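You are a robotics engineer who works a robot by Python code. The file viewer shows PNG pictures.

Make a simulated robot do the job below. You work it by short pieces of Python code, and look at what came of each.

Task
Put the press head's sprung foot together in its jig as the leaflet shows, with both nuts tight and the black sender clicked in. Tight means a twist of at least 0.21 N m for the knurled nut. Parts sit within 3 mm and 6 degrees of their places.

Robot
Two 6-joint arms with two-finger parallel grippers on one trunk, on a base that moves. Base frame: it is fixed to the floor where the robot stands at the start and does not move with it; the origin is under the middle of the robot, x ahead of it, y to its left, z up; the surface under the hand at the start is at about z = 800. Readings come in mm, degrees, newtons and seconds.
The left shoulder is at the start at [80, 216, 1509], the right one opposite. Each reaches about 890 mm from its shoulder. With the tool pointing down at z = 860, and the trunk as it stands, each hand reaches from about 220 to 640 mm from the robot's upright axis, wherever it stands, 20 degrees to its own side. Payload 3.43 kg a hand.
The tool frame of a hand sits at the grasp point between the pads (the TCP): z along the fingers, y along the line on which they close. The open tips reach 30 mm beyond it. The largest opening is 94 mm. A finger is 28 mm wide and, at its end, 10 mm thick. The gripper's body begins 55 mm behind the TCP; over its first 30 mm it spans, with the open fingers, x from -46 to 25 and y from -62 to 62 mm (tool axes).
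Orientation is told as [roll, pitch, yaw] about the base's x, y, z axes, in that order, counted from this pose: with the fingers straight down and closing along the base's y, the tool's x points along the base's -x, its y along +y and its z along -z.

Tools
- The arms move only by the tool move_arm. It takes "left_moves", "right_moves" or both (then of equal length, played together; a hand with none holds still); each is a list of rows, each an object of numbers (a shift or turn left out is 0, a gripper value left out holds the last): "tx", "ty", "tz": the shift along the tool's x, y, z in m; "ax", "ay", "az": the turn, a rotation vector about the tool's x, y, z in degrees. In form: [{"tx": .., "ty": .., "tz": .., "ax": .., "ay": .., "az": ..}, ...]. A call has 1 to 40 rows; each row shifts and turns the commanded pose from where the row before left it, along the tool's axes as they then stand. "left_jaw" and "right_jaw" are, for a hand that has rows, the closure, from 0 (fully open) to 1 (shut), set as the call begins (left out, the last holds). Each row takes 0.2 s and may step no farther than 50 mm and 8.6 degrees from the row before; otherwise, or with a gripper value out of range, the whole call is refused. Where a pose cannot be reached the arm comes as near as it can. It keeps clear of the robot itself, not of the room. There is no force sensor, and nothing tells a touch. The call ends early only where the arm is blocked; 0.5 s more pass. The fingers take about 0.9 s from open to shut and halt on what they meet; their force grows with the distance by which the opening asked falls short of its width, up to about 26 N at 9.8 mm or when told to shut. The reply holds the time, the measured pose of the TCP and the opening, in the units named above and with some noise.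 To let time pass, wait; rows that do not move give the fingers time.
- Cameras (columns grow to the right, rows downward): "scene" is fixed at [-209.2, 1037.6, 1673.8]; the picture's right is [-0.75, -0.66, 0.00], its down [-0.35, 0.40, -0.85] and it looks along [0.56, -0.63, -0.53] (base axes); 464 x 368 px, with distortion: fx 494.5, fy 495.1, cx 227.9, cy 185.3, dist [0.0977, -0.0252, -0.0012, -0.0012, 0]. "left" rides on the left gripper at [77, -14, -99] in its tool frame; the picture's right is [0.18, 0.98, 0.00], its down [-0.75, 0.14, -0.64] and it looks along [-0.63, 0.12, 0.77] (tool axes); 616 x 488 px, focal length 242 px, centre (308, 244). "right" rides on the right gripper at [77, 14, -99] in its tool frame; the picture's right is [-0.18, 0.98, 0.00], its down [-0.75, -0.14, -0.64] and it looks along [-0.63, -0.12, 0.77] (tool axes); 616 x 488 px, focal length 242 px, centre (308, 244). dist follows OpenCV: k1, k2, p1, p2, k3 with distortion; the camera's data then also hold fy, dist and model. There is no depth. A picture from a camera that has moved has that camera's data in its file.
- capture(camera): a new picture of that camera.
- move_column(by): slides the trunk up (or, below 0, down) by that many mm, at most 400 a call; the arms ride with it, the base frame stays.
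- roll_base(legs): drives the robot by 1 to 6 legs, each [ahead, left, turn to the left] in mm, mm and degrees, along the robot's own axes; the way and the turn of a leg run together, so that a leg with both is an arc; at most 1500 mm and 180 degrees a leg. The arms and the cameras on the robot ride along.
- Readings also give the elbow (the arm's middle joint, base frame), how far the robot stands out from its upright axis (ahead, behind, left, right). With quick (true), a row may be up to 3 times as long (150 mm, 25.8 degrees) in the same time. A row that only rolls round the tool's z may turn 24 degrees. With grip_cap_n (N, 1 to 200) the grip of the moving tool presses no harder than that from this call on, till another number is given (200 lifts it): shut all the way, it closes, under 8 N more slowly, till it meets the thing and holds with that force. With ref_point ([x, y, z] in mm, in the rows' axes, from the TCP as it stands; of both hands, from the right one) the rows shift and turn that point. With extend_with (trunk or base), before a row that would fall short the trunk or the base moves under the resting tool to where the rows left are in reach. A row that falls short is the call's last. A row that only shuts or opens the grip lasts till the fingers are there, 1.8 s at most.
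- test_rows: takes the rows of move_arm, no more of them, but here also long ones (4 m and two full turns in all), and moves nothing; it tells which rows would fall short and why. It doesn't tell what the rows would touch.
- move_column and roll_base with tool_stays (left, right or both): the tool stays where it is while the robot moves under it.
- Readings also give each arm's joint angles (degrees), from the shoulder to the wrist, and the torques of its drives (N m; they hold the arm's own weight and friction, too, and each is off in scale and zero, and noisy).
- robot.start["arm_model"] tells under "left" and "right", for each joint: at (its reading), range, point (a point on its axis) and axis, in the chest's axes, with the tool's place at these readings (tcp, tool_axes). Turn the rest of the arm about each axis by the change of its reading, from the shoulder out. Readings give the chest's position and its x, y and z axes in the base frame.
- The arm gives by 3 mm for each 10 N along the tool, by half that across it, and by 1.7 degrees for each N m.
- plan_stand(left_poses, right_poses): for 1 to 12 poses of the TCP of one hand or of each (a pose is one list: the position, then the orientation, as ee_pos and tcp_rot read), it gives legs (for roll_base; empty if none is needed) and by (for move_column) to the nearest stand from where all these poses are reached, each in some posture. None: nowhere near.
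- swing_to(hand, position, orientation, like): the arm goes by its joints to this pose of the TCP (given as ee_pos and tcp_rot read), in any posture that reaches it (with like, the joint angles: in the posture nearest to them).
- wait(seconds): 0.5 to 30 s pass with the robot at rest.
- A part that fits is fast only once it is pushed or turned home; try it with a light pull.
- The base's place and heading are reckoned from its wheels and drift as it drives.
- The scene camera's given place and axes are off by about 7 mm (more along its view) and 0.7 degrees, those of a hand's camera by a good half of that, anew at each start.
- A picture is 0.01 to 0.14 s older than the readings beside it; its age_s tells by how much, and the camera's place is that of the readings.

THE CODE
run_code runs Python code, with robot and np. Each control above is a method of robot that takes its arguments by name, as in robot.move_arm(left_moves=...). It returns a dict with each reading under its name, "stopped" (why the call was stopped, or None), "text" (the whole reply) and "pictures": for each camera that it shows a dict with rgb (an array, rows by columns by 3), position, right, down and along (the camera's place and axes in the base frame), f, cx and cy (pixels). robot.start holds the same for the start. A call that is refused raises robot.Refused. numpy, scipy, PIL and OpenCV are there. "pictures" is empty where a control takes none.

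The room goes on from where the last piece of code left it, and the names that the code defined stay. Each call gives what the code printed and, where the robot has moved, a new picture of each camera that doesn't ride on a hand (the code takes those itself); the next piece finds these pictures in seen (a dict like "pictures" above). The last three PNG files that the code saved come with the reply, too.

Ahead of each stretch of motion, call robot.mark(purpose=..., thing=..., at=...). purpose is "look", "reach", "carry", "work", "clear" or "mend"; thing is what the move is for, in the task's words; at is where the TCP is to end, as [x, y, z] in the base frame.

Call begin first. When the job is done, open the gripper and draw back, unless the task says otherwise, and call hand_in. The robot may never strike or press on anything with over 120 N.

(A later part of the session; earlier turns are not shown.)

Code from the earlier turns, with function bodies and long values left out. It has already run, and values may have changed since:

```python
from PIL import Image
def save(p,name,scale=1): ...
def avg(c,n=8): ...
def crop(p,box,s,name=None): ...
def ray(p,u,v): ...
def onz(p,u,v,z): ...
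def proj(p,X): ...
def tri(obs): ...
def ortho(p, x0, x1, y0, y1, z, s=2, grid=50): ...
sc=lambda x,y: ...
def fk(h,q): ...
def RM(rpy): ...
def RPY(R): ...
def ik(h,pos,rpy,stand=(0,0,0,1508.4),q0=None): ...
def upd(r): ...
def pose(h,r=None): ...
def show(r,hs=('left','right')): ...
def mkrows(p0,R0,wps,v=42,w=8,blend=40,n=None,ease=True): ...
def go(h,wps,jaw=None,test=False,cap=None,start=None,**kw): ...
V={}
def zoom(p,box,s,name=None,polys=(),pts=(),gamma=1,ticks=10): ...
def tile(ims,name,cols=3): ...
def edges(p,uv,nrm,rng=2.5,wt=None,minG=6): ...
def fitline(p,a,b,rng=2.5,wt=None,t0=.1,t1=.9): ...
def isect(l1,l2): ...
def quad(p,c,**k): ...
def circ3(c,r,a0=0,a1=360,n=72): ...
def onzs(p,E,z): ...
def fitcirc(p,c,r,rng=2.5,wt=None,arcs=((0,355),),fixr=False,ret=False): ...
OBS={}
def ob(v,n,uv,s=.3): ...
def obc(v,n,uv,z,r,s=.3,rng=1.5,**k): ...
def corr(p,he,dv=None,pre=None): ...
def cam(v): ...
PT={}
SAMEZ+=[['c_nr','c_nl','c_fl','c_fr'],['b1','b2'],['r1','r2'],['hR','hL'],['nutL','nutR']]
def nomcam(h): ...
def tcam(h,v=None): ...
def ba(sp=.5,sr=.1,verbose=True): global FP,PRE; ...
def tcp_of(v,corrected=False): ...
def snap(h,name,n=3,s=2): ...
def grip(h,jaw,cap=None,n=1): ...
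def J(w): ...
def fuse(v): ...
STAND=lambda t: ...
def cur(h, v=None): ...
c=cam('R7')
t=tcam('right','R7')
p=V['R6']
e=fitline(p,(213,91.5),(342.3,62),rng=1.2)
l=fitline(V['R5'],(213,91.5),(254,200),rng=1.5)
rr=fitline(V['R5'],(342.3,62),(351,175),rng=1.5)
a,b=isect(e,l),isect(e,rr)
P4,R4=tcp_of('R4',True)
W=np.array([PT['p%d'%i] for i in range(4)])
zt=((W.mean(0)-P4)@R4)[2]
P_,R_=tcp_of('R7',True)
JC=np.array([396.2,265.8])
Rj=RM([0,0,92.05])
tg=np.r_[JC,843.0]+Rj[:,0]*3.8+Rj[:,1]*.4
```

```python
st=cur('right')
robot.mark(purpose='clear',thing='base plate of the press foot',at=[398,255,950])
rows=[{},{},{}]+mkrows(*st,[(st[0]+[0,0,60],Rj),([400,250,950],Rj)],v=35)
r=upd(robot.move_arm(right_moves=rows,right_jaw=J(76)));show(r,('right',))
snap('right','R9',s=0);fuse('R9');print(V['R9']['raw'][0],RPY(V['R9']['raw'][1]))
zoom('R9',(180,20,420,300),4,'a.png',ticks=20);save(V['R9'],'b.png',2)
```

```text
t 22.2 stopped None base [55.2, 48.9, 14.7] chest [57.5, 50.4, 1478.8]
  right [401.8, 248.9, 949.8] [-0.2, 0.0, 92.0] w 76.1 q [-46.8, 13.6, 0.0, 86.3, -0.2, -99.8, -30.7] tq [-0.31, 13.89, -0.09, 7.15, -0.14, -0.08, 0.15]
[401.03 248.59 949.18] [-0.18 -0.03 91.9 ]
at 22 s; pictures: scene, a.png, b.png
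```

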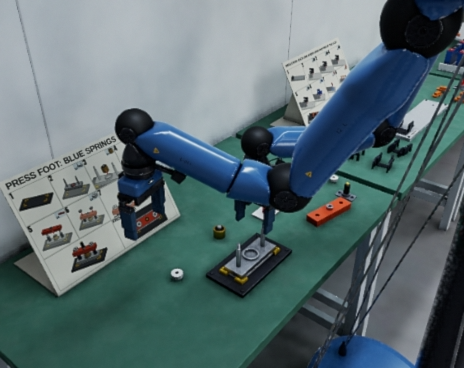

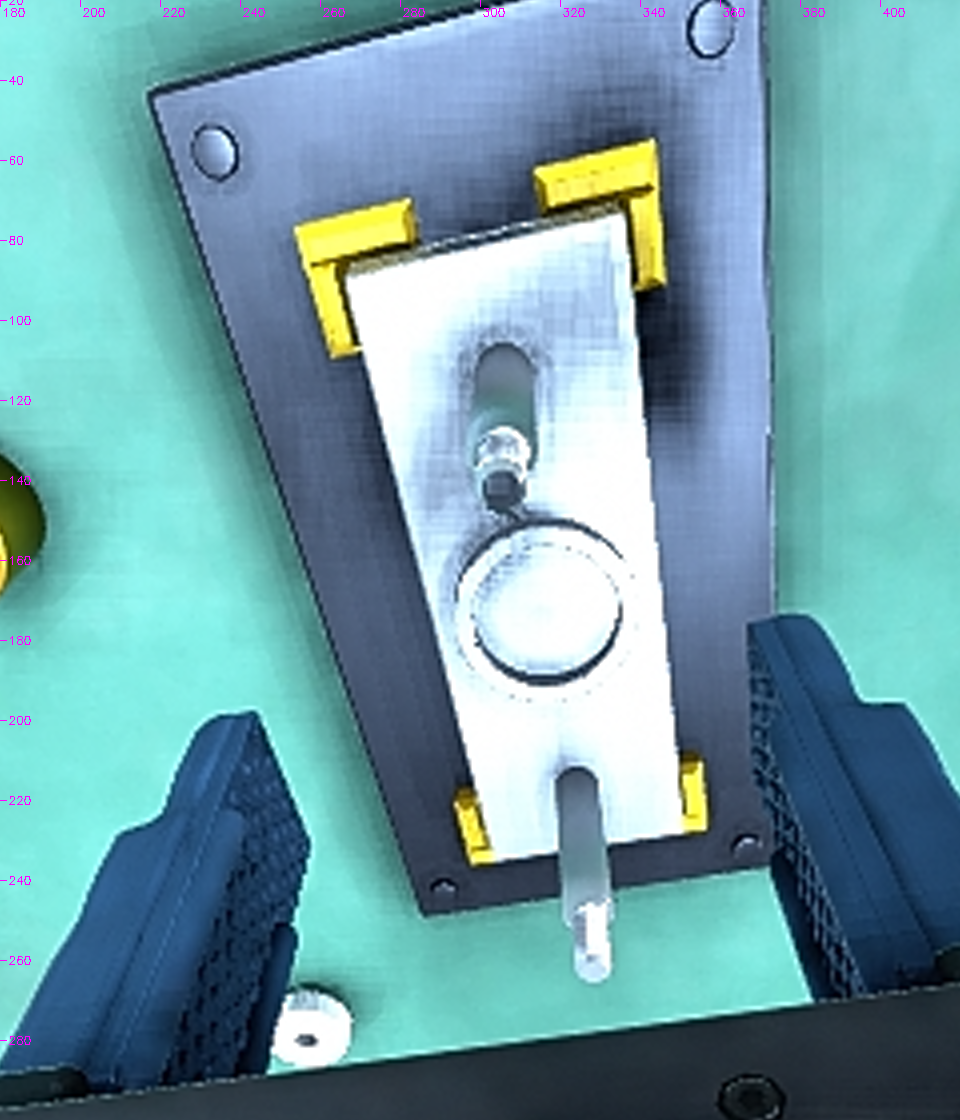

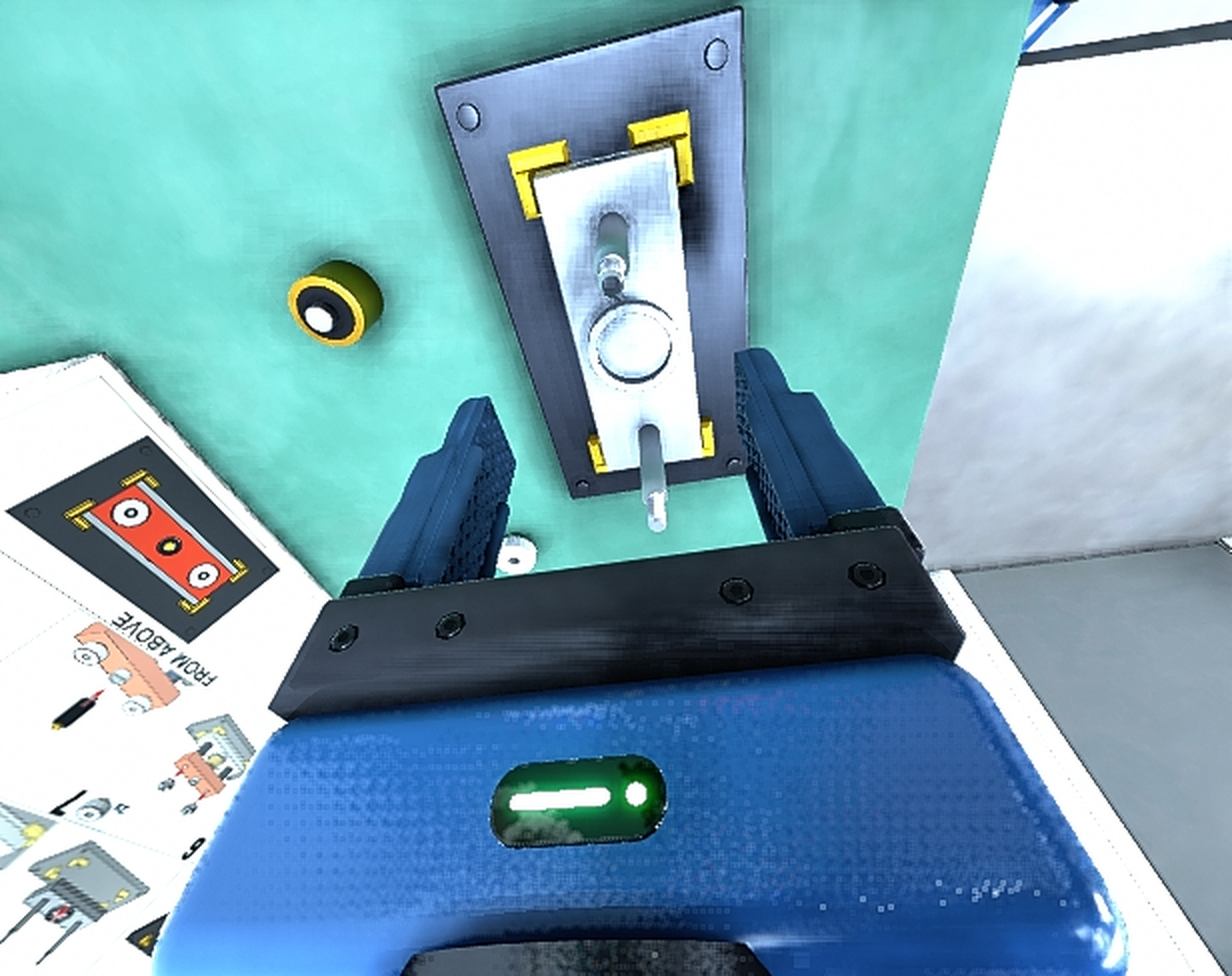

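```python
obc('R9','j_fr',(233.7,58),811,4.15);obc('R9','j_nr',(357.7,26.5),811,4.15);obc('R8','j_fr',(154.5,35),811,4.15,s=.4)
c=cam('R7');cc=fitcirc(c,[351,166.8,811],4.15,arcs=((0,180),),fixr=True)[0];ob('R7','j_nr',proj(c,cc)[0],.8)
ob('R9','j_fl',(291,241.7),.5);ob('R9','j_nl',(366.7,230.7),.5);ob('R9','nutL',(256.6,280),.5)
obc('R9','cell',(159.3,159.5),831,5.8,s=.4)
SAMEZ.append(['j_fr','j_fl','j_nr','j_nl'])
for v,us in {'R7':[(216.5,70.9),(349.5,38.3)],'R8':[(192.5,69.5),(356.6,29)],'R9':[(253.7,76.8),(343.7,54.8)]}.items():
    ob(v,'k_fr',us[0],.5);ob(v,'k_nr',us[1],.5)
ob('R1','k_fr',(455.3,51.6),.7)
q9=quad('R9',[(266.5,88.7),(335.3,73.7),(350,228),(303.7,235)],rng=1.5,t0=.2,t1=.85);print(q9)
for n,u in zip(['P0','P1','P2','P3'],q9):ob('R9',n,u,.4)
p=V['R8'];e=fitline(p,(213,91.5),(342.3,62),rng=1.2);l=fitline(p,(213,91.5),(254,200),rng=1.5,t0=.35);rr=fitline(p,(342.3,62),(351,175),rng=1.5,t0=.35)
ob('R8','P0',isect(e,l),.5);ob('R8','P1',isect(e,rr),.5)
obc('R8','tipR',(271,225.3),899.5,2.9);ob('R9','tipR',(305.7,143),.6)
ba(sp=.7,sr=.1)
for n in ['j_fr','j_fl','j_nr','k_fr','k_nr','P0','P1','tipR','cell','nutL','b1','b2']:print(n,PT[n])
c=cam('R9');W9=onzs(c,q9,PT['P0'][2]);print(W9,W9.mean(0))
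print('ring',fitcirc(c,[396,266,830],15.8,rng=2),'cell rim',fitcirc(c,[538,230,825],16,rng=2),fitcirc(cam('R7'),[538,230,825],16,rng=2))
```

```text
R9 j_fr [232.93  58.28] c [449.58 170.16 811.  ] r 4.22 e 0.13
R9 j_nr [358.63  26.9 ] c [350.2  166.69 811.  ] r 4.05 e 0.15
R8 j_fr [153.64  35.08] c [447.85 170.67 811.  ] r 3.87 e 0.07
R9 cell [159.06 159.32] c [538.59 230.92 831.  ] r 5.91 e 0.07
[[265.76  89.26]
 [336.09  72.92]
 [350.98 228.07]
 [303.62 235.34]]
R8 tipR [270.74 226.04] c [397.65 216.37 899.5 ] r 3.07 e 0.05
cost 48.6 dof 115
HE L [-2.42 -3.5  -0.5   0.14  0.32  0.39] [0.48 0.65 0.89 0.2  0.16 0.11]
HE R [-0.27  1.21 -6.1  -0.28  0.06  0.38] [0.32 0.54 0.87 0.14 0.09 0.09]
pre [ 0.84 -0.14  0.  ] fp [-0.34  0.11  0.1 ] fing 0.31 0.34
L0 [-0.11  0.09 -0.01 -0.    0.01 -0.01] rms 0.20 []
L1 [ 0.23  0.28 -0.16  0.05 -0.02  0.02] rms 0.07 []
L2 [-0.59  0.08 -0.22  0.01  0.05 -0.01] rms 0.07 []
R0 [ 0.16 -0.1  -0.31 -0.01 -0.02 -0.01] rms 0.15 []
R1 [-0.23  0.46  0.41  0.02  0.02  0.07] rms 0.16 []
R2 [ 0.42  0.35  0.    0.04 -0.07 -0.01] rms 0.13 []
R3 [-1.34 -0.81 -0.15 -0.05  0.1   0.07] rms 0.21 []
R4 [ 0.73  0.18  0.18  0.   -0.01 -0.  ] rms 0.03 []
R7 [ 0.4  -0.29 -0.13 -0.01 -0.02 -0.07] rms 0.40 [('j_fl', [1.0, -0.7])]
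R8 [ 0.39 -0.18  0.65 -0.03 -0.06  0.01] rms 0.12 []
R9 [-0.06 -0.07 -0.26  0.03  0.05 -0.04] rms 0.23 []
j_fr [449.19 170.21 810.35]
j_fl [442.   365.06 810.33]
j_nr [349.85 166.72 810.34]
k_fr [436.23 184.15 814.35]
k_nr [361.86 181.61 811.6 ]
P0 [426.23 192.73 827.89]
P1 [370.26 190.65 827.62]
tipR [397.68 215.21 901.45]
cell [537.75 230.5  831.41]
nutL [506.15 425.56 813.88]
b1 [506.46  -0.49 841.03]
b2 [ 510.98 -120.2   841.06]
[[426.22 192.67 827.89]
 [370.24 190.65 827.89]
 [364.94 340.65 827.89]
 [420.93 342.66 827.89]] [395.58 266.66 827.89]
ring (array([395.61, 266.97, 830.  ]), np.float64(16.976318242613434), 0.20374159413974624) cell rim (array([536.96, 230.04, 825.  ]), np.float64(16.688306143699045), 0.14401055812287744) (array([536.2, 230.1, 825. ]), np.float64(16.581564609161326), 0.12860671620786235)
at 22 s; pictures: none, as the robot has not moved
```

```python
def go2(lw,rw,lj=None,rj=None,test=False,lstart=None,rstart=None,cap=None,**kw):
    sl=lstart or cur('left');sr=rstart or cur('right')
    n=max(len(mkrows(*sl,lw,**kw)),len(mkrows(*sr,rw,**kw)))
    a=dict(left_moves=mkrows(*sl,lw,n=n,**kw),right_moves=mkrows(*sr,rw,n=n,**kw))
    if test: print(n,robot.test_rows(**a)['text']);return
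    if lj is not None:a['left_jaw']=lj
    if rj is not None:a['right_jaw']=rj
    if cap is not None:a['grip_cap_n']=cap
    r=upd(robot.move_arm(**a));show(r);return r
def look(h,name):
    p=snap(h,name,s=0);fuse(name);print(name,'campose',p['raw'][0],RPY(p['raw'][1]));return p
lw=[([535,250,950],[0,0,-40]),([537.5,230.3,900],[0,0,-45])];rw=[([500,15,945],Rj),([506.5,-.4,900],Rj)]
go2(lw,rw,test=True)
robot.mark(purpose='reach',thing='gold load cell',at=[537.5,230.3,900])
go2(lw,rw,lj=J(52),rj=J(40))
look('left','L3');look('right','R10');save(V['L3'],'a.png',2);save(V['R10'],'b.png',2)
```

```text
10 every row is in reach
t 25.2 stopped None base [55.2, 48.9, 14.7] chest [57.6, 50.1, 1478.8]
  left [538.4, 231.5, 899.2] [-0.1, 0.3, -44.9] w 51.8 q [-20.7, 17.3, 0.0, 72.2, -0.1, -89.8, -38.8] tq [-0.42, 9.4, 0.2, 5.85, -0.08, -0.02, 0.13]
  right [505.6, 2.1, 900.4] [-0.1, -0.1, 92.1] w 39.9 q [-9.1, -1.9, 0.0, 96.8, 0.2, -94.9, -68.4] tq [-0.61, 9.18, -0.29, 7.27, -0.08, -0.01, 0.04]
L3 campose [537.02 230.5  900.72] [ -0.11   0.19 -44.78]
R10 campose [505.85   1.02 902.31] [-0.1  -0.21 91.99]
at 25 s; pictures: scene, a.png, b.png
```

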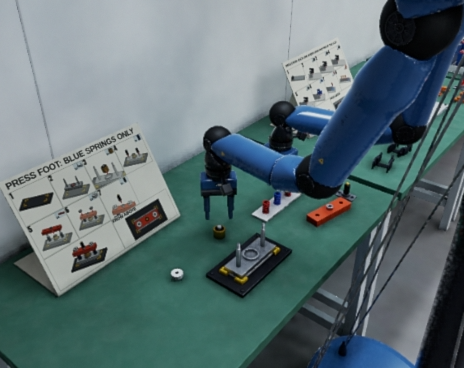

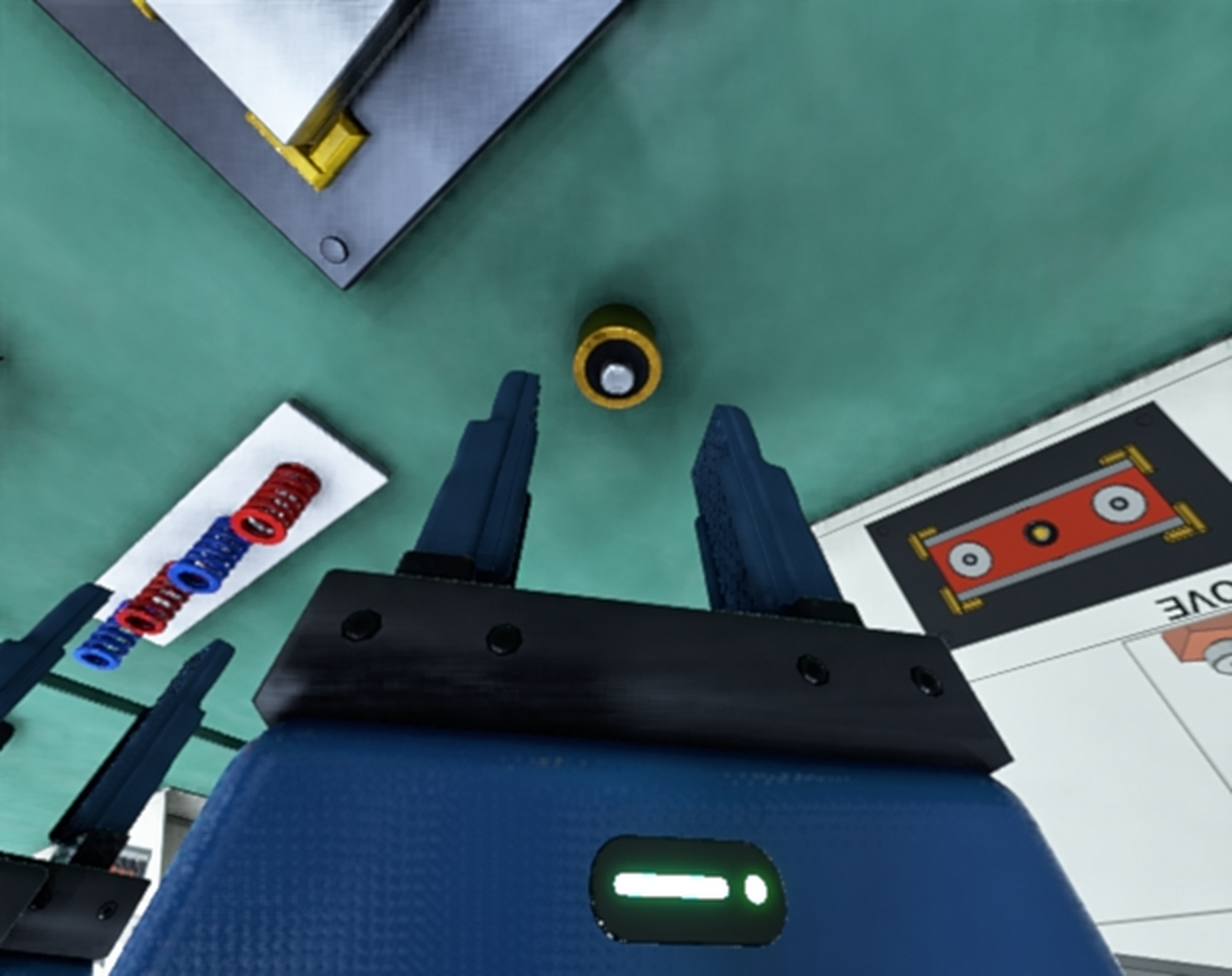

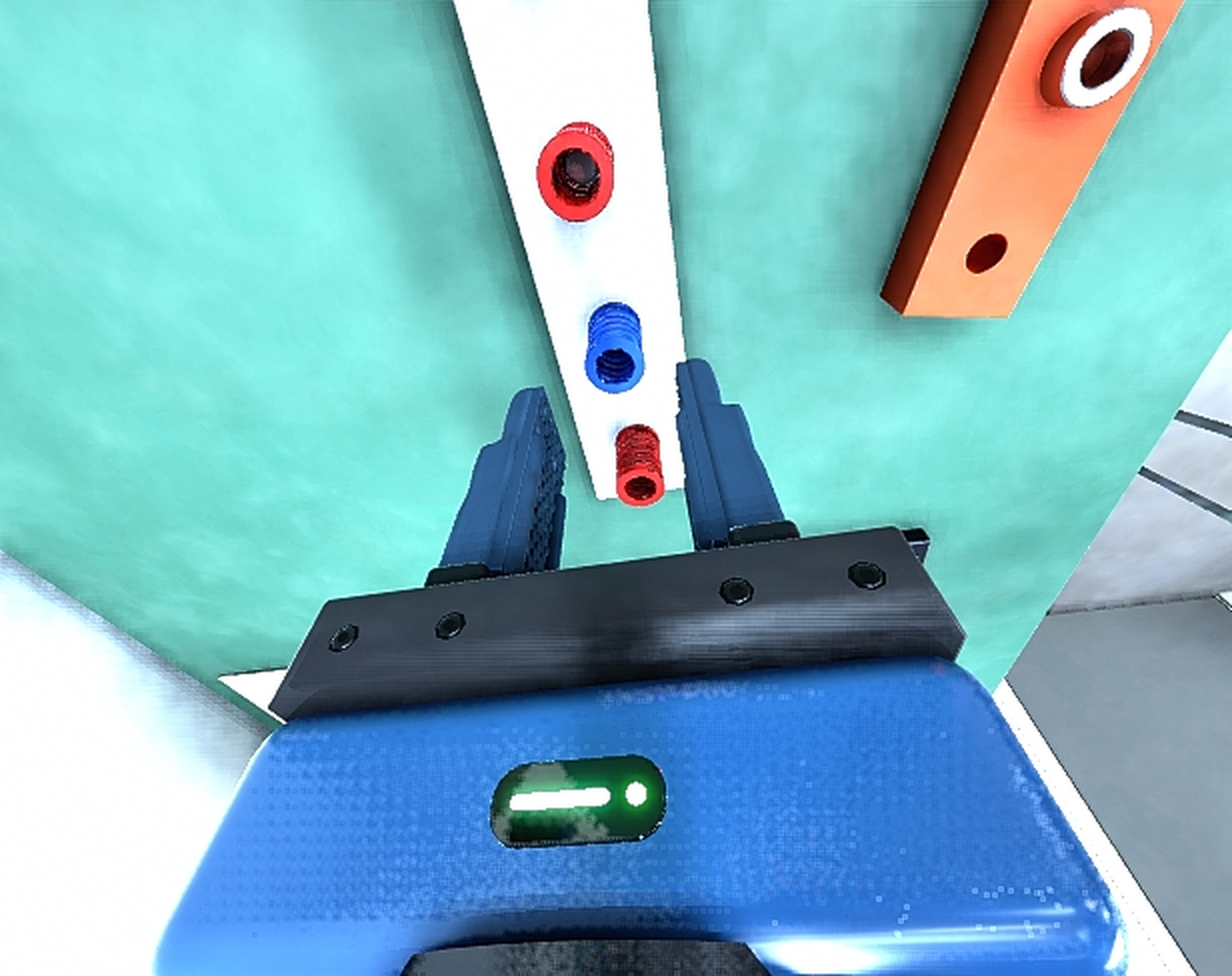

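```python
def obp(v,n,r,s=.3,**k): return obc(v,n,proj(cam(v),PT[n])[0],PT[n][2],r,s=s,**k)
obp('L3','j_fr',4.15,rng=2);obp('L3','cell',5.8,rng=2,s=.5)
obc('L3','r1',(129,262),841,6.9,s=.5);obc('L3','b1',(97,288),841,6.9,s=.6)
ob('L3','c_fl',(194.3,240.3),.6);ob('L3','c_nl',(144,200.7),.6);ob('L3','P0',(143,72.5),.5)
for n in ['r2','b1','r1']:obp('R10',n,6.9,rng=2)
obp('R10','hL',6.3,rng=2)
obc('L3','crim',(309,183),825,16.5);obc('R9','crim',proj(cam('R9'),[537,230,825])[0],825,16.5);obc('R7','crim',proj(cam('R7'),[537,230,825])[0],825,16.5)
obc('L0','crim',proj(cam('L0'),[537,230,825])[0],825,16.5);obc('L1','crim',proj(cam('L1'),[537,230,825])[0],825,16.5);obc('R1','crim',proj(cam('R1'),[537,230,825])[0],825,16.5)
ba(sp=.7,sr=.1)
for n in ['j_fr','P0','P1','tipR','cell','crim','nutL','b1','b2','hL']:print(n,PT[n])
P_,R_=tcp_of('L3',True);print(P_,RPY(R_))
c=cam('L3');cc,rr,_=fitcirc(c,PT['crim'],16.5);print(cc,rr)
tile([zoom('L3',(270,140,350,215),8,polys=[proj(c,circ3(cc,rr)),proj(c,circ3([cc[0],cc[1],800],rr))],gamma=.6),zoom('R7',(65,135,155,210),8,gamma=.7,polys=[proj(cam('R7'),circ3([cc[0],cc[1],800],rr))])],'a.png',2)
zoom('R8',(260,180,360,270),10,'b.png')
```

```text
L3 j_fr [166.15 124.84] c [449.36 168.09 810.35] r 4.66 e 0.13
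L3 cell [308.17 189.48] c [539.25 228.61 831.41] r 5.97 e 0.12
L3 r1 [128.37 263.4 ] c [503.52  58.8  841.  ] r 6.53 e 0.21
L3 b1 [ 95.17 287.66] c [503.46   1.25 841.  ] r 9.30 e 0.38
R10 r2 [287.42  88.34] c [508.21 -59.61 840.89] r 7.05 e 0.15
R10 b1 [307.07 182.98] c [506.08   0.44 841.03] r 7.04 e 0.19
R10 r1 [319.89 243.82] c [503.81  60.3  840.88] r 6.94 e 0.14
R10 hL [492.6  126.38] c [369.38 -11.92 819.22] r 6.58 e 0.06
L3 crim [308.14 184.58] c [538.54 229.13 825.  ] r 16.83 e 0.09
R9 crim [162.92 155.99] c [536.96 230.04 825.  ] r 16.69 e 0.14
R7 crim [ 99.48 181.62] c [536.2 230.1 825. ] r 16.58 e 0.13
L0 crim [229.67 100.55] c [537.61 230.46 825.  ] r 16.68 e 0.11
L1 crim [61.78 37.58] c [537.32 231.48 825.  ] r 16.60 e 0.23
R1 crim [457.15 157.65] c [537.27 229.14 825.  ] r 16.73 e 0.20
cost 81.3 dof 146
HE L [-2.37 -3.6  -1.24  0.11  0.32  0.24] [0.42 0.59 0.77 0.17 0.14 0.09]
HE R [-0.2   1.29 -7.1  -0.3   0.03  0.41] [0.3  0.52 0.76 0.13 0.09 0.08]
pre [ 0.72  0.53 -0.09] fp [-0.26  0.37  0.14] fing 0.41 0.3
L0 [-0.19  0.18 -0.23  0.04  0.01 -0.04] rms 0.19 []
L1 [ 0.16  0.27 -0.09  0.05 -0.02 -0.01] rms 0.05 []
L2 [-0.52 -0.04 -0.17 -0.    0.05 -0.01] rms 0.06 []
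L3 [-0.27  0.66 -0.4   0.01  0.05  0.11] rms 0.79 [('b1', [0.9, 2.6]), ('c_fl', [-0.0, -0.8]), ('c_nl', [-0.9, -0.7])]
R0 [ 0.23 -0.15 -0.27 -0.01 -0.03 -0.  ] rms 0.16 []
R1 [-0.13  0.45  0.34  0.02 -0.    0.01] rms 0.19 []
R10 [ 0.09 -0.33 -0.28 -0.03 -0.02  0.  ] rms 0.05 []
R2 [ 0.36  0.28  0.18  0.04 -0.03 -0.02] rms 0.14 []
R3 [-1.48 -0.83 -0.07 -0.05  0.11  0.07] rms 0.24 [('c_fr', [0.8, -0.2])]
R4 [ 0.57  0.19  0.19  0.   -0.   -0.  ] rms 0.03 []
R7 [ 0.54 -0.35  0.09 -0.01 -0.04 -0.07] rms 0.32 [('j_fl', [1.0, -0.4])]
R8 [ 0.56 -0.22  0.9  -0.03 -0.08  0.  ] rms 0.13 []
R9 [ 0.07 -0.1  -0.19  0.03  0.04 -0.02] rms 0.26 [('j_fl', [-0.3, 0.9])]
j_fr [449.01 169.63 812.03]
P0 [426.36 192.14 828.8 ]
P1 [370.35 190.08 828.91]
tipR [397.73 214.56 902.61]
cell [537.89 229.97 832.48]
crim [537.95 229.93 824.45]
nutL [506.12 425.05 814.58]
b1 [506.05  -0.59 841.76]
b2 [ 510.45 -120.37  841.79]
hL [369.81 -12.94 820.21]
[537.44 231.79 899.5 ] [ -0.14   0.29 -44.73]
[538.04 229.96 824.45] 16.893764519649622
at 25 s; pictures: a.png, b.png
```

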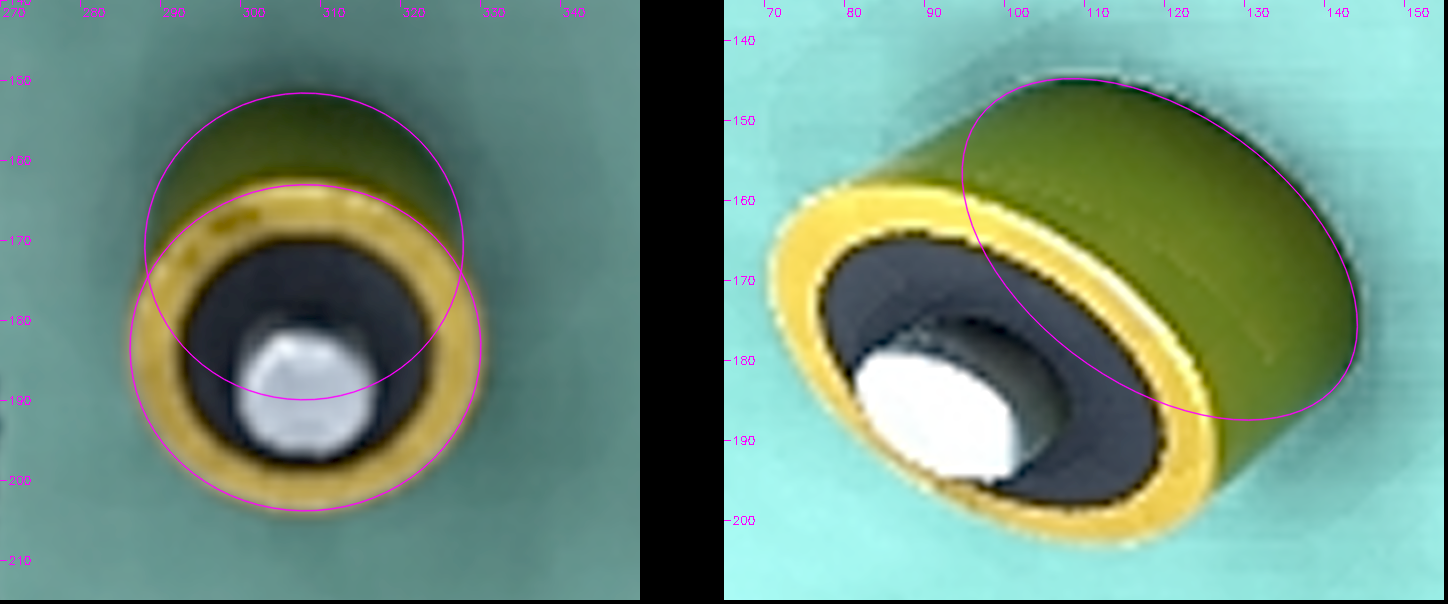

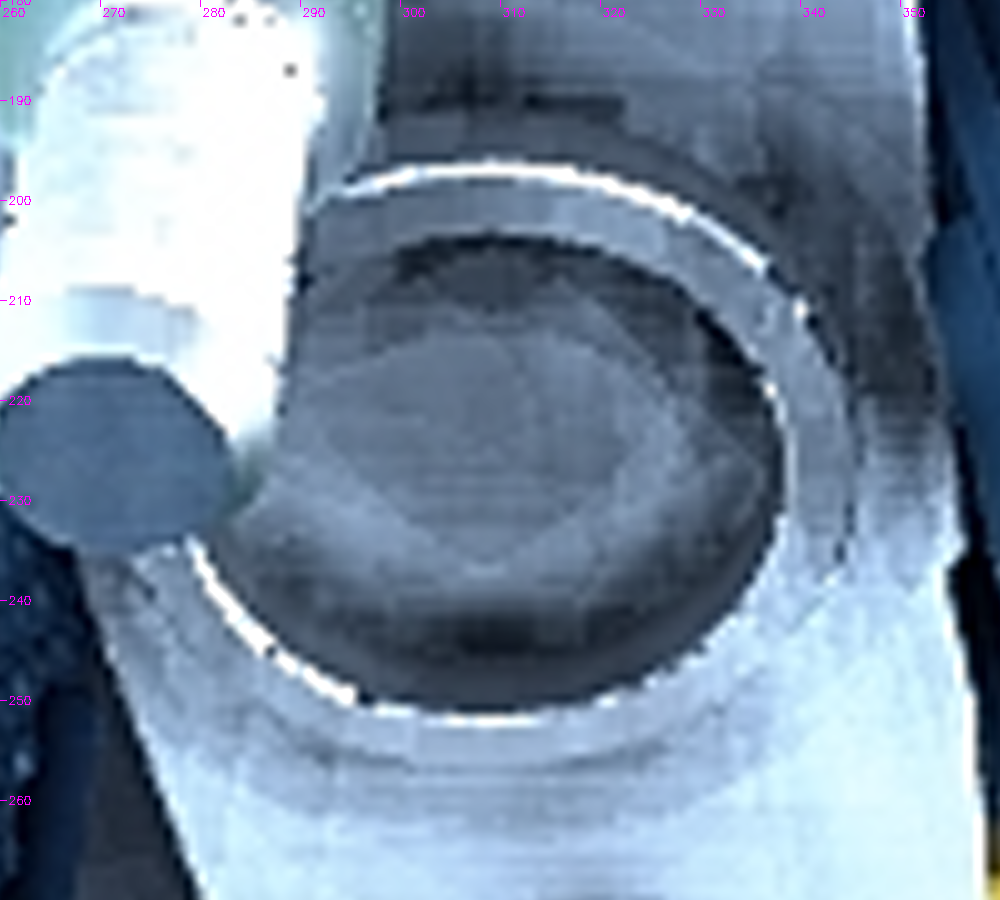

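```python
del OBS[('L3','b1')],OBS[('R7','j_fl')];ba(sp=.7,sr=.1,verbose=0)
P_,R_=tcp_of('L3',True);c=cam('L3');cc,rr,_=fitcirc(c,PT['crim'],16.8);print(cc,P_)
Rl=RM([0,0,-45]);tg=np.r_[cc[:2],cc[2]+16]
robot.mark(purpose='reach',thing='gold load cell',at=tg.tolist())
go('left',[(tg+[0,0,25],Rl),(tg,Rl)],start=(P_,R_),v=22)
grip('left',1.0)
look('left','L4')
t=tcam('left','L4');cc_,r_,e_=fitcirc(t,[0,0,16],12,rng=2);print(cc_,r_,e_,fitcirc(t,[0,0,8],6,rng=2))
zoom('L4',(240,150,380,280),7,'a.png',polys=[proj(t,circ3(cc_,r_))],gamma=.7)
```

```text
cost 64.6 dof 142
HE L [-2.32 -3.57 -1.12  0.12  0.3   0.29] [0.44 0.6  0.78 0.17 0.14 0.1 ]
HE R [-0.2   1.28 -7.01 -0.3   0.03  0.4 ] [0.3  0.52 0.77 0.13 0.09 0.08]
pre [ 0.82  0.15 -0.05] fp [-0.27  0.34  0.13] fing 0.36 0.3
[537.92 229.94 824.51] [537.39 231.68 899.33]
t 26.3 stopped None base [55.2, 48.9, 14.7] chest [57.6, 50.0, 1478.8]
  left [539.8, 228.3, 841.5] [-0.1, -0.2, -45.4] w 51.8 q [-20.8, 20.1, 0.0, 57.5, 0.2, -77.5, -39.2] tq [-0.73, 9.07, 0.26, 5.61, -0.11, 0.01, 0.19]
t 27.3 stopped None base [55.2, 48.9, 14.7] chest [57.7, 50.7, 1478.2]
  left [539.4, 228.2, 841.9] [0.2, -0.2, -45.3] w 32.7 q [-20.9, 19.8, 0.0, 57.9, -0.1, -77.4, -39.0] tq [-0.4, 9.0, 0.09, 5.03, -0.08, -0.02, 0.13]
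L4 campose [539.86 228.16 843.88] [  0.18  -0.25 -45.35]
[ 1.91 -0.08 16.  ] 12.622761666138205 0.04539699238094563 (array([ 2.23, -0.2 ,  8.  ]), np.float64(5.731811622678894), 0.08363609257621585)
at 27 s; pictures: scene, a.png
```

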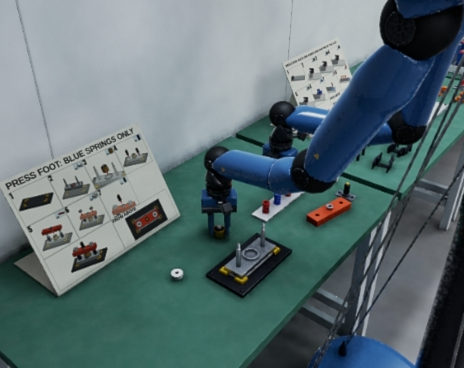

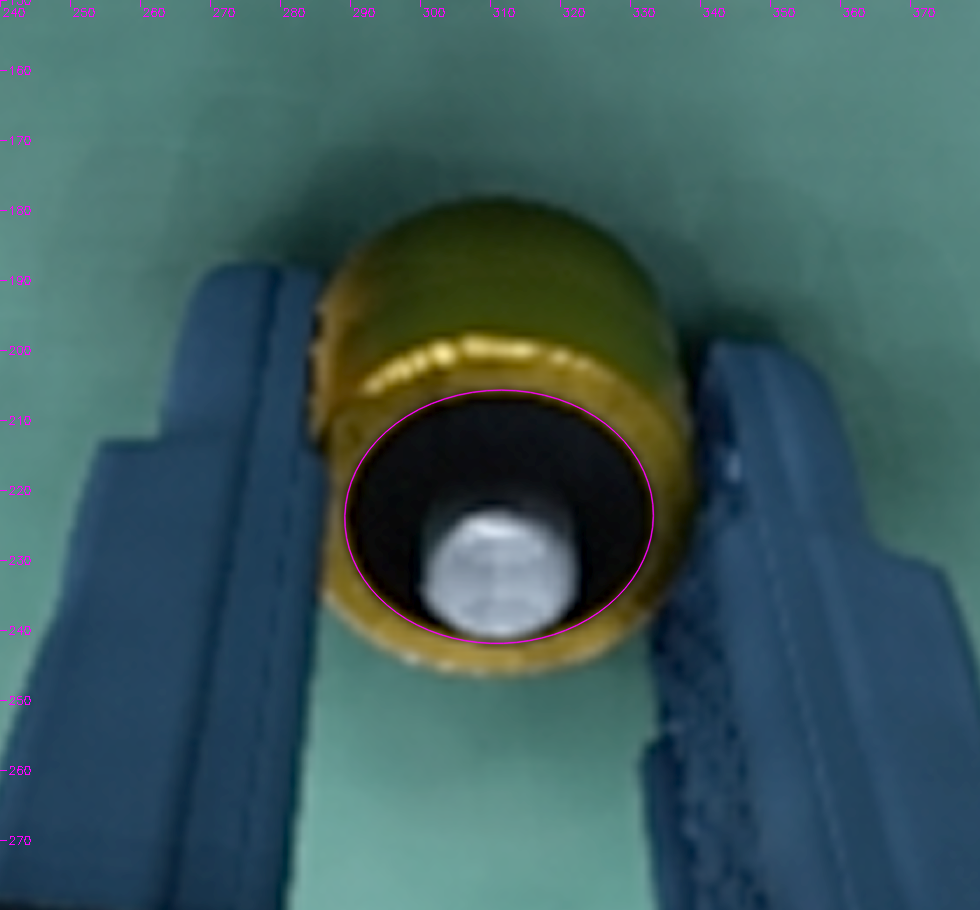

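```python
for v in ['L3','R7','R9']:
    for z in (824.5,825.5): print(v,z,fitcirc(cam(v),[538,230,z],12.6,rng=1.5))
c=cam('L4');print('L4 world',fitcirc(c,[538,230,824.5],12.6,rng=2.5),tcp_of('L4')[0])
for z in (15,16,17,18):print(z,fitcirc(t,[1.5,0,z],12.6,rng=2))
# ring in R8 / R9 / R7
for z in (832,833,834):
    print(z,fitcirc(cam('R8'),[395.7,266.3,z],17.3,rng=2,arcs=((-60,-30),(20,260))),fitcirc(cam('R9'),[395.7,266.3,z],17.3,rng=1.5))
print(PT['P0'],PT['tipR'])
```

```text
L3 824.5 (array([538.06, 229.86, 824.5 ]), np.float64(12.652210853945247), 0.05149405435336174)
L3 825.5 (array([537.66, 230.13, 825.5 ]), np.float64(12.579064095807444), 0.051185563358957076)
R7 824.5 (array([538.48, 230.36, 824.5 ]), np.float64(13.088214731916494), 0.10859558620287935)
R7 825.5 (array([537.5 , 230.02, 825.5 ]), np.float64(13.004640560212376), 0.1080380430729111)
R9 824.5 (array([538.33, 230.26, 824.5 ]), np.float64(12.995374958836008), 0.08923085536708886)
R9 825.5 (array([537.68, 229.98, 825.5 ]), np.float64(12.938881098864249), 0.08879760960754002)
L4 world (array([539.74, 228.56, 824.5 ]), np.float64(12.902169092533798), 0.04645261601991901) [539.63 228.18 842.89]
15 (array([ 2.6 , -0.23, 15.  ]), np.float64(12.511530511059558), 0.045442438432395704)
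16 (array([ 1.91, -0.08, 16.  ]), np.float64(12.622716640080638), 0.04564733140040467)
17 (array([ 1.22,  0.07, 17.  ]), np.float64(12.733926334486581), 0.04611277758685439)
18 (array([ 0.52,  0.22, 18.  ]), np.float64(12.845157741082735), 0.046429042829071676)
832 (array([395.5 , 266.87, 832.  ]), np.float64(16.548162429638978), 0.250496788357772) (array([395.57, 266.01, 832.  ]), np.float64(16.88855422096732), 0.20999314067834618)
833 (array([395.89, 268.11, 833.  ]), np.float64(17.95501830203952), 0.10590694007070667) (array([395.57, 265.57, 833.  ]), np.float64(16.815369197457873), 0.19955197546913084)
834 (array([395.79, 267.37, 834.  ]), np.float64(17.802685211896556), 0.10659718629356618) (array([395.65, 266.7 , 834.  ]), np.float64(17.933444607808966), 0.20895810981790497)
[426.32 192.25 828.58] [397.67 214.67 902.47]
at 27 s; pictures: none, as the robot has not moved
```

```python
RING=np.array([395.7,266.5]);cellT=np.array([1.2,.05,41])
tg=np.r_[RING,843.5]-Rl@cellT
robot.mark(purpose='carry',thing='gold load cell',at=tg.tolist())
st=cur('left');print(st[0],tg)
go('left',[([538,229,945],Rl),([tg[0],tg[1],955],Rl),(tg,Rl)],start=st,v=34,blend=35)
look('left','L5');save(V['L5'],'a.png',2)
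c=cam('L5');t=tcam('left','L5');print(fitcirc(t,[1.2,0,17],12.6,rng=2))
zoom('L5',(240,130,380,260),7,'b.png',polys=[proj(c,circ3([*RING,833.5],17.8)),proj(t,circ3(cellT,16.9))],gamma=.8)
```

```text
[539.63 228.18 842.89] [396.51 265.62 884.5 ]
t 29.7 stopped None base [55.3, 48.9, 14.7] chest [58.3, 51.0, 1478.8]
  left [393.8, 268.9, 882.4] [-0.3, 0.2, -44.9] w 32.7 q [-16.6, -6.4, 0.0, 98.2, 0.0, -92.0, -42.8] tq [-0.65, 4.54, 0.38, 6.74, -0.11, -0.02, 0.2]
L5 campose [394.52 268.45 882.81] [ -0.11   0.12 -44.76]
(array([ 1.2 ,  0.06, 17.  ]), np.float64(12.744864359362177), 0.06034544749111248)
at 30 s; pictures: scene, a.png, b.png
```

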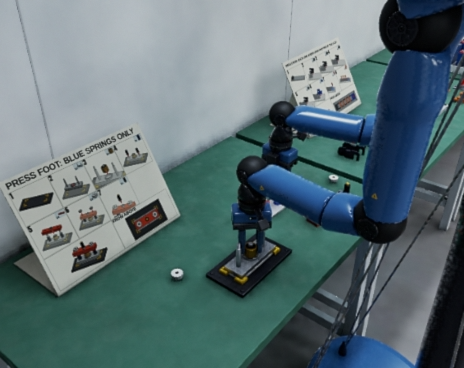

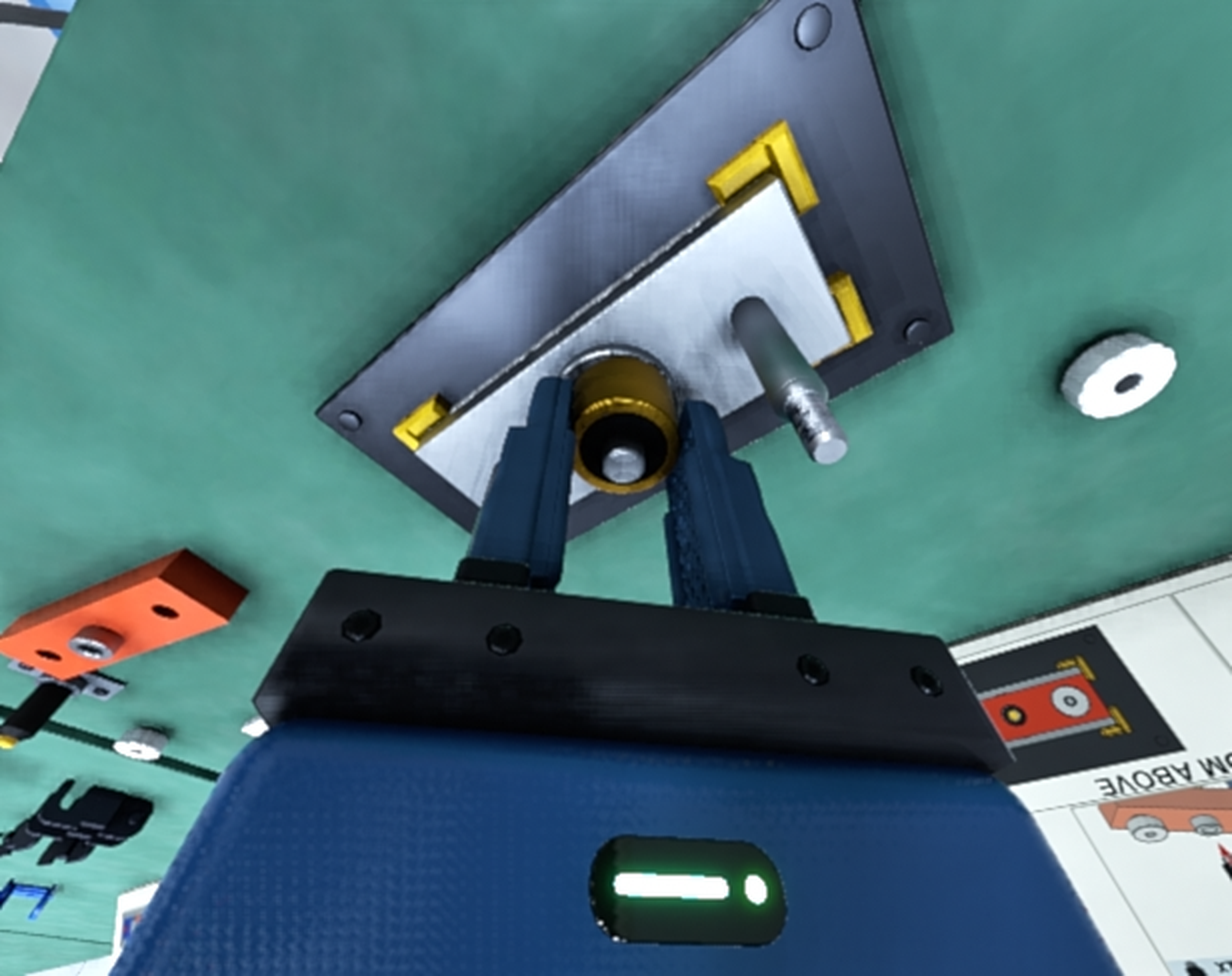

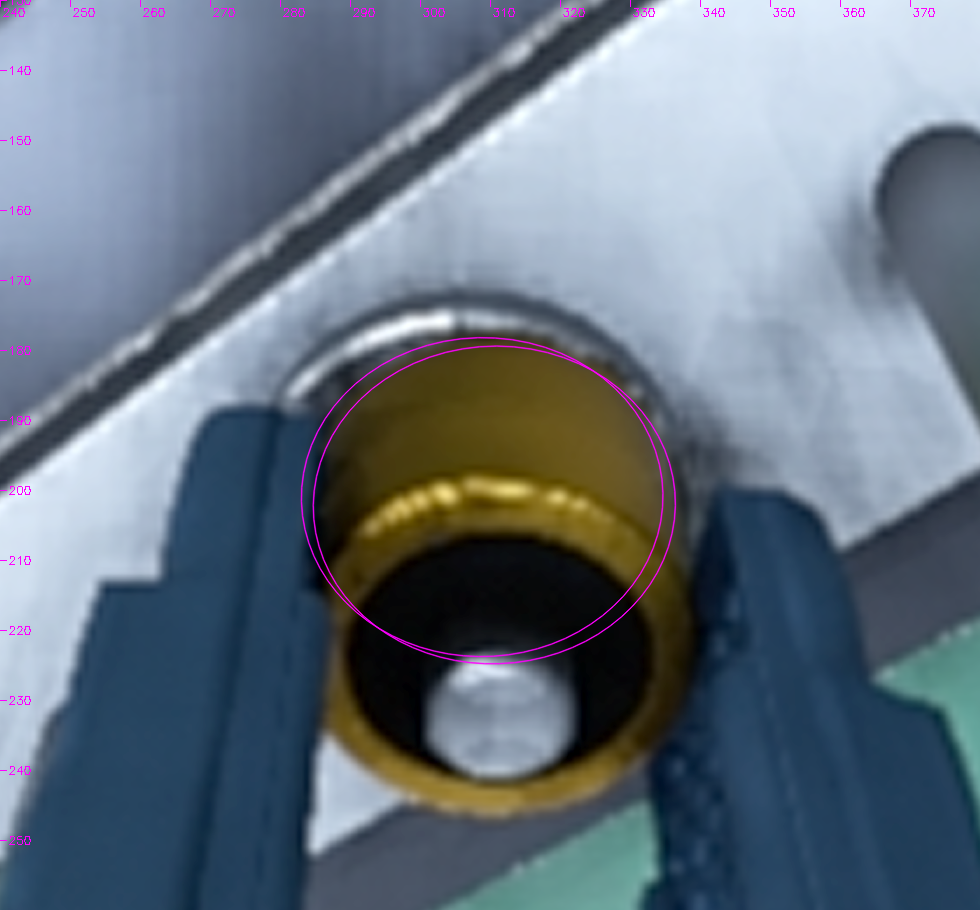

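```python
c=cam('L5')
PT['j_nl']=np.array([343.1,361.6,812]);
for n in ['j_nl','j_fl','j_nr']:obp('L5',n,4.2,rng=2.5,s=.45)
obp('L5','nutL',4,rng=2.5)
q5=quad('L5',[(210,223.7),(390,88.5),(426.5,173),(262,282)],rng=1.5,t0=.1,t1=.3)
p=V['L5']
lA=fitline(p,(210,223.7),(390,88.5),rng=2,t0=.05,t1=.95);lB=fitline(p,(390,88.5),(426.5,173),rng=2);lC=fitline(p,(426.5,173),(359,209),rng=2,t0=.0,t1=1);lD=fitline(p,(210,223.7),(240,253),rng=2)
cs=[isect(lA,lD),isect(lA,lB),isect(lB,lC)];print(cs)
for n,u in zip(['P1','P2','P3'],cs):ob('L5',n,u,.4)
SAMEZ.append(['P0','P1','P2','P3'])
obc('L5','tipL',(414.5,223.7),902.5,3);ob('R9','tipL',(328.1,261.3),.7);SAMEZ.append(['tipL','tipR'])
obc('L5','hL',(82.5,305.3),820,6.4,s=.6)
ba(sp=.7,sr=.1)
for n in ['j_fr','P0','P1','P2','P3','tipR','tipL','nutL']:print(n,PT[n])
PC=np.mean([PT['P%d'%i] for i in range(4)],0);print(PC,(PT['tipL']+PT['tipR'])/2)
P_,R_=tcp_of('L5',True);t=tcam('left','L5');cc_=fitcirc(t,[1.2,0,17],12.6,rng=2)[0];print(P_,RPY(R_),cc_,P_+R_@[cc_[0],cc_[1],41])
c=cam('L5')
zoom('L5',(190,70,450,290),5,'b.png',polys=[proj(c,circ3([*PC[:2],833.5],17.8)),proj(c,circ3([*PC[:2],828.5],21.8)),np.array(cs)],gamma=.8)
```

```text
L5 j_nl [407.12  13.04] c [344.1  361.93 812.  ] r 4.19 e 0.07
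L5 j_fl [458.4  165.93] c [442.13 364.69 811.82] r 4.17 e 0.13
L5 j_nr [174.41 209.7 ] c [350.05 166.43 811.85] r 3.23 e 0.15
L5 nutL [563.37 191.36] c [506.05 424.95 814.63] r 4.02 e 0.11
[array([206.18, 225.91]), array([388.7 ,  88.68]), array([426.1 , 171.31])]
L5 tipL [414.66 225.29] c [394.79 317.03 902.5 ] r 3.05 e 0.04
L5 hL [ 82.08 305.45] c [367.86 -11.43 820.  ] r 5.89 e 0.13
cost 81.7 dof 163
HE L [-2.36 -3.53 -1.12  0.14  0.32  0.23] [0.36 0.56 0.73 0.15 0.11 0.08]
HE R [-0.24  1.31 -7.05 -0.3   0.04  0.41] [0.29 0.51 0.73 0.12 0.08 0.08]
pre [ 0.59  0.44 -0.08] fp [-0.27  0.35  0.13] fing 0.45 0.29
L0 [-0.17  0.19 -0.22  0.04  0.01 -0.04] rms 0.16 []
L1 [ 0.07  0.31 -0.    0.04 -0.01 -0.01] rms 0.05 []
L2 [-0.66 -0.05 -0.22  0.    0.06 -0.01] rms 0.07 []
L3 [-0.4   0.5  -0.29  0.04  0.06  0.06] rms 0.45 [('r1', [0.4, 0.9]), ('c_nl', [-0.7, -0.6])]
L5 [ 0.25 -0.01 -0.27 -0.04 -0.01  0.05] rms 0.24 []
R0 [ 0.2  -0.17 -0.04 -0.01 -0.03 -0.01] rms 0.17 []
R1 [-0.17  0.48  0.48  0.02  0.01  0.03] rms 0.17 []
R10 [ 0.1  -0.37 -0.23 -0.03 -0.02  0.01] rms 0.03 []
R2 [ 0.32  0.3   0.16  0.04 -0.05 -0.02] rms 0.13 []
R3 [-1.47 -0.84 -0.08 -0.05  0.11  0.07] rms 0.24 [('c_fr', [0.8, -0.2])]
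R4 [ 0.56  0.18  0.18  0.   -0.   -0.  ] rms 0.03 []
R7 [ 0.59 -0.31 -0.01 -0.   -0.04 -0.09] rms 0.18 []
R8 [ 0.61 -0.19  0.97 -0.03 -0.07  0.01] rms 0.13 []
R9 [ 0.17 -0.03 -0.42  0.03  0.05 -0.03] rms 0.33 [('j_fl', [-0.1, 1.0]), ('j_nl', [-0.0, 0.9])]
j_fr [448.91 169.72 812.22]
P0 [426.23 192.22 829.79]
P1 [370.49 190.05 829.89]
P2 [364.99 338.52 829.88]
P3 [421.33 340.97 829.89]
tipR [397.78 214.56 902.76]
tipL [394.53 317.   902.76]
nutL [505.93 425.02 814.38]
[395.76 265.44 829.86] [396.16 265.78 902.76]
[394.47 268.65 882.38] [ -0.23   0.12 -44.77] [ 1.21  0.06 17.  ] [393.47 269.49 841.38]
at 30 s; pictures: b.png
```

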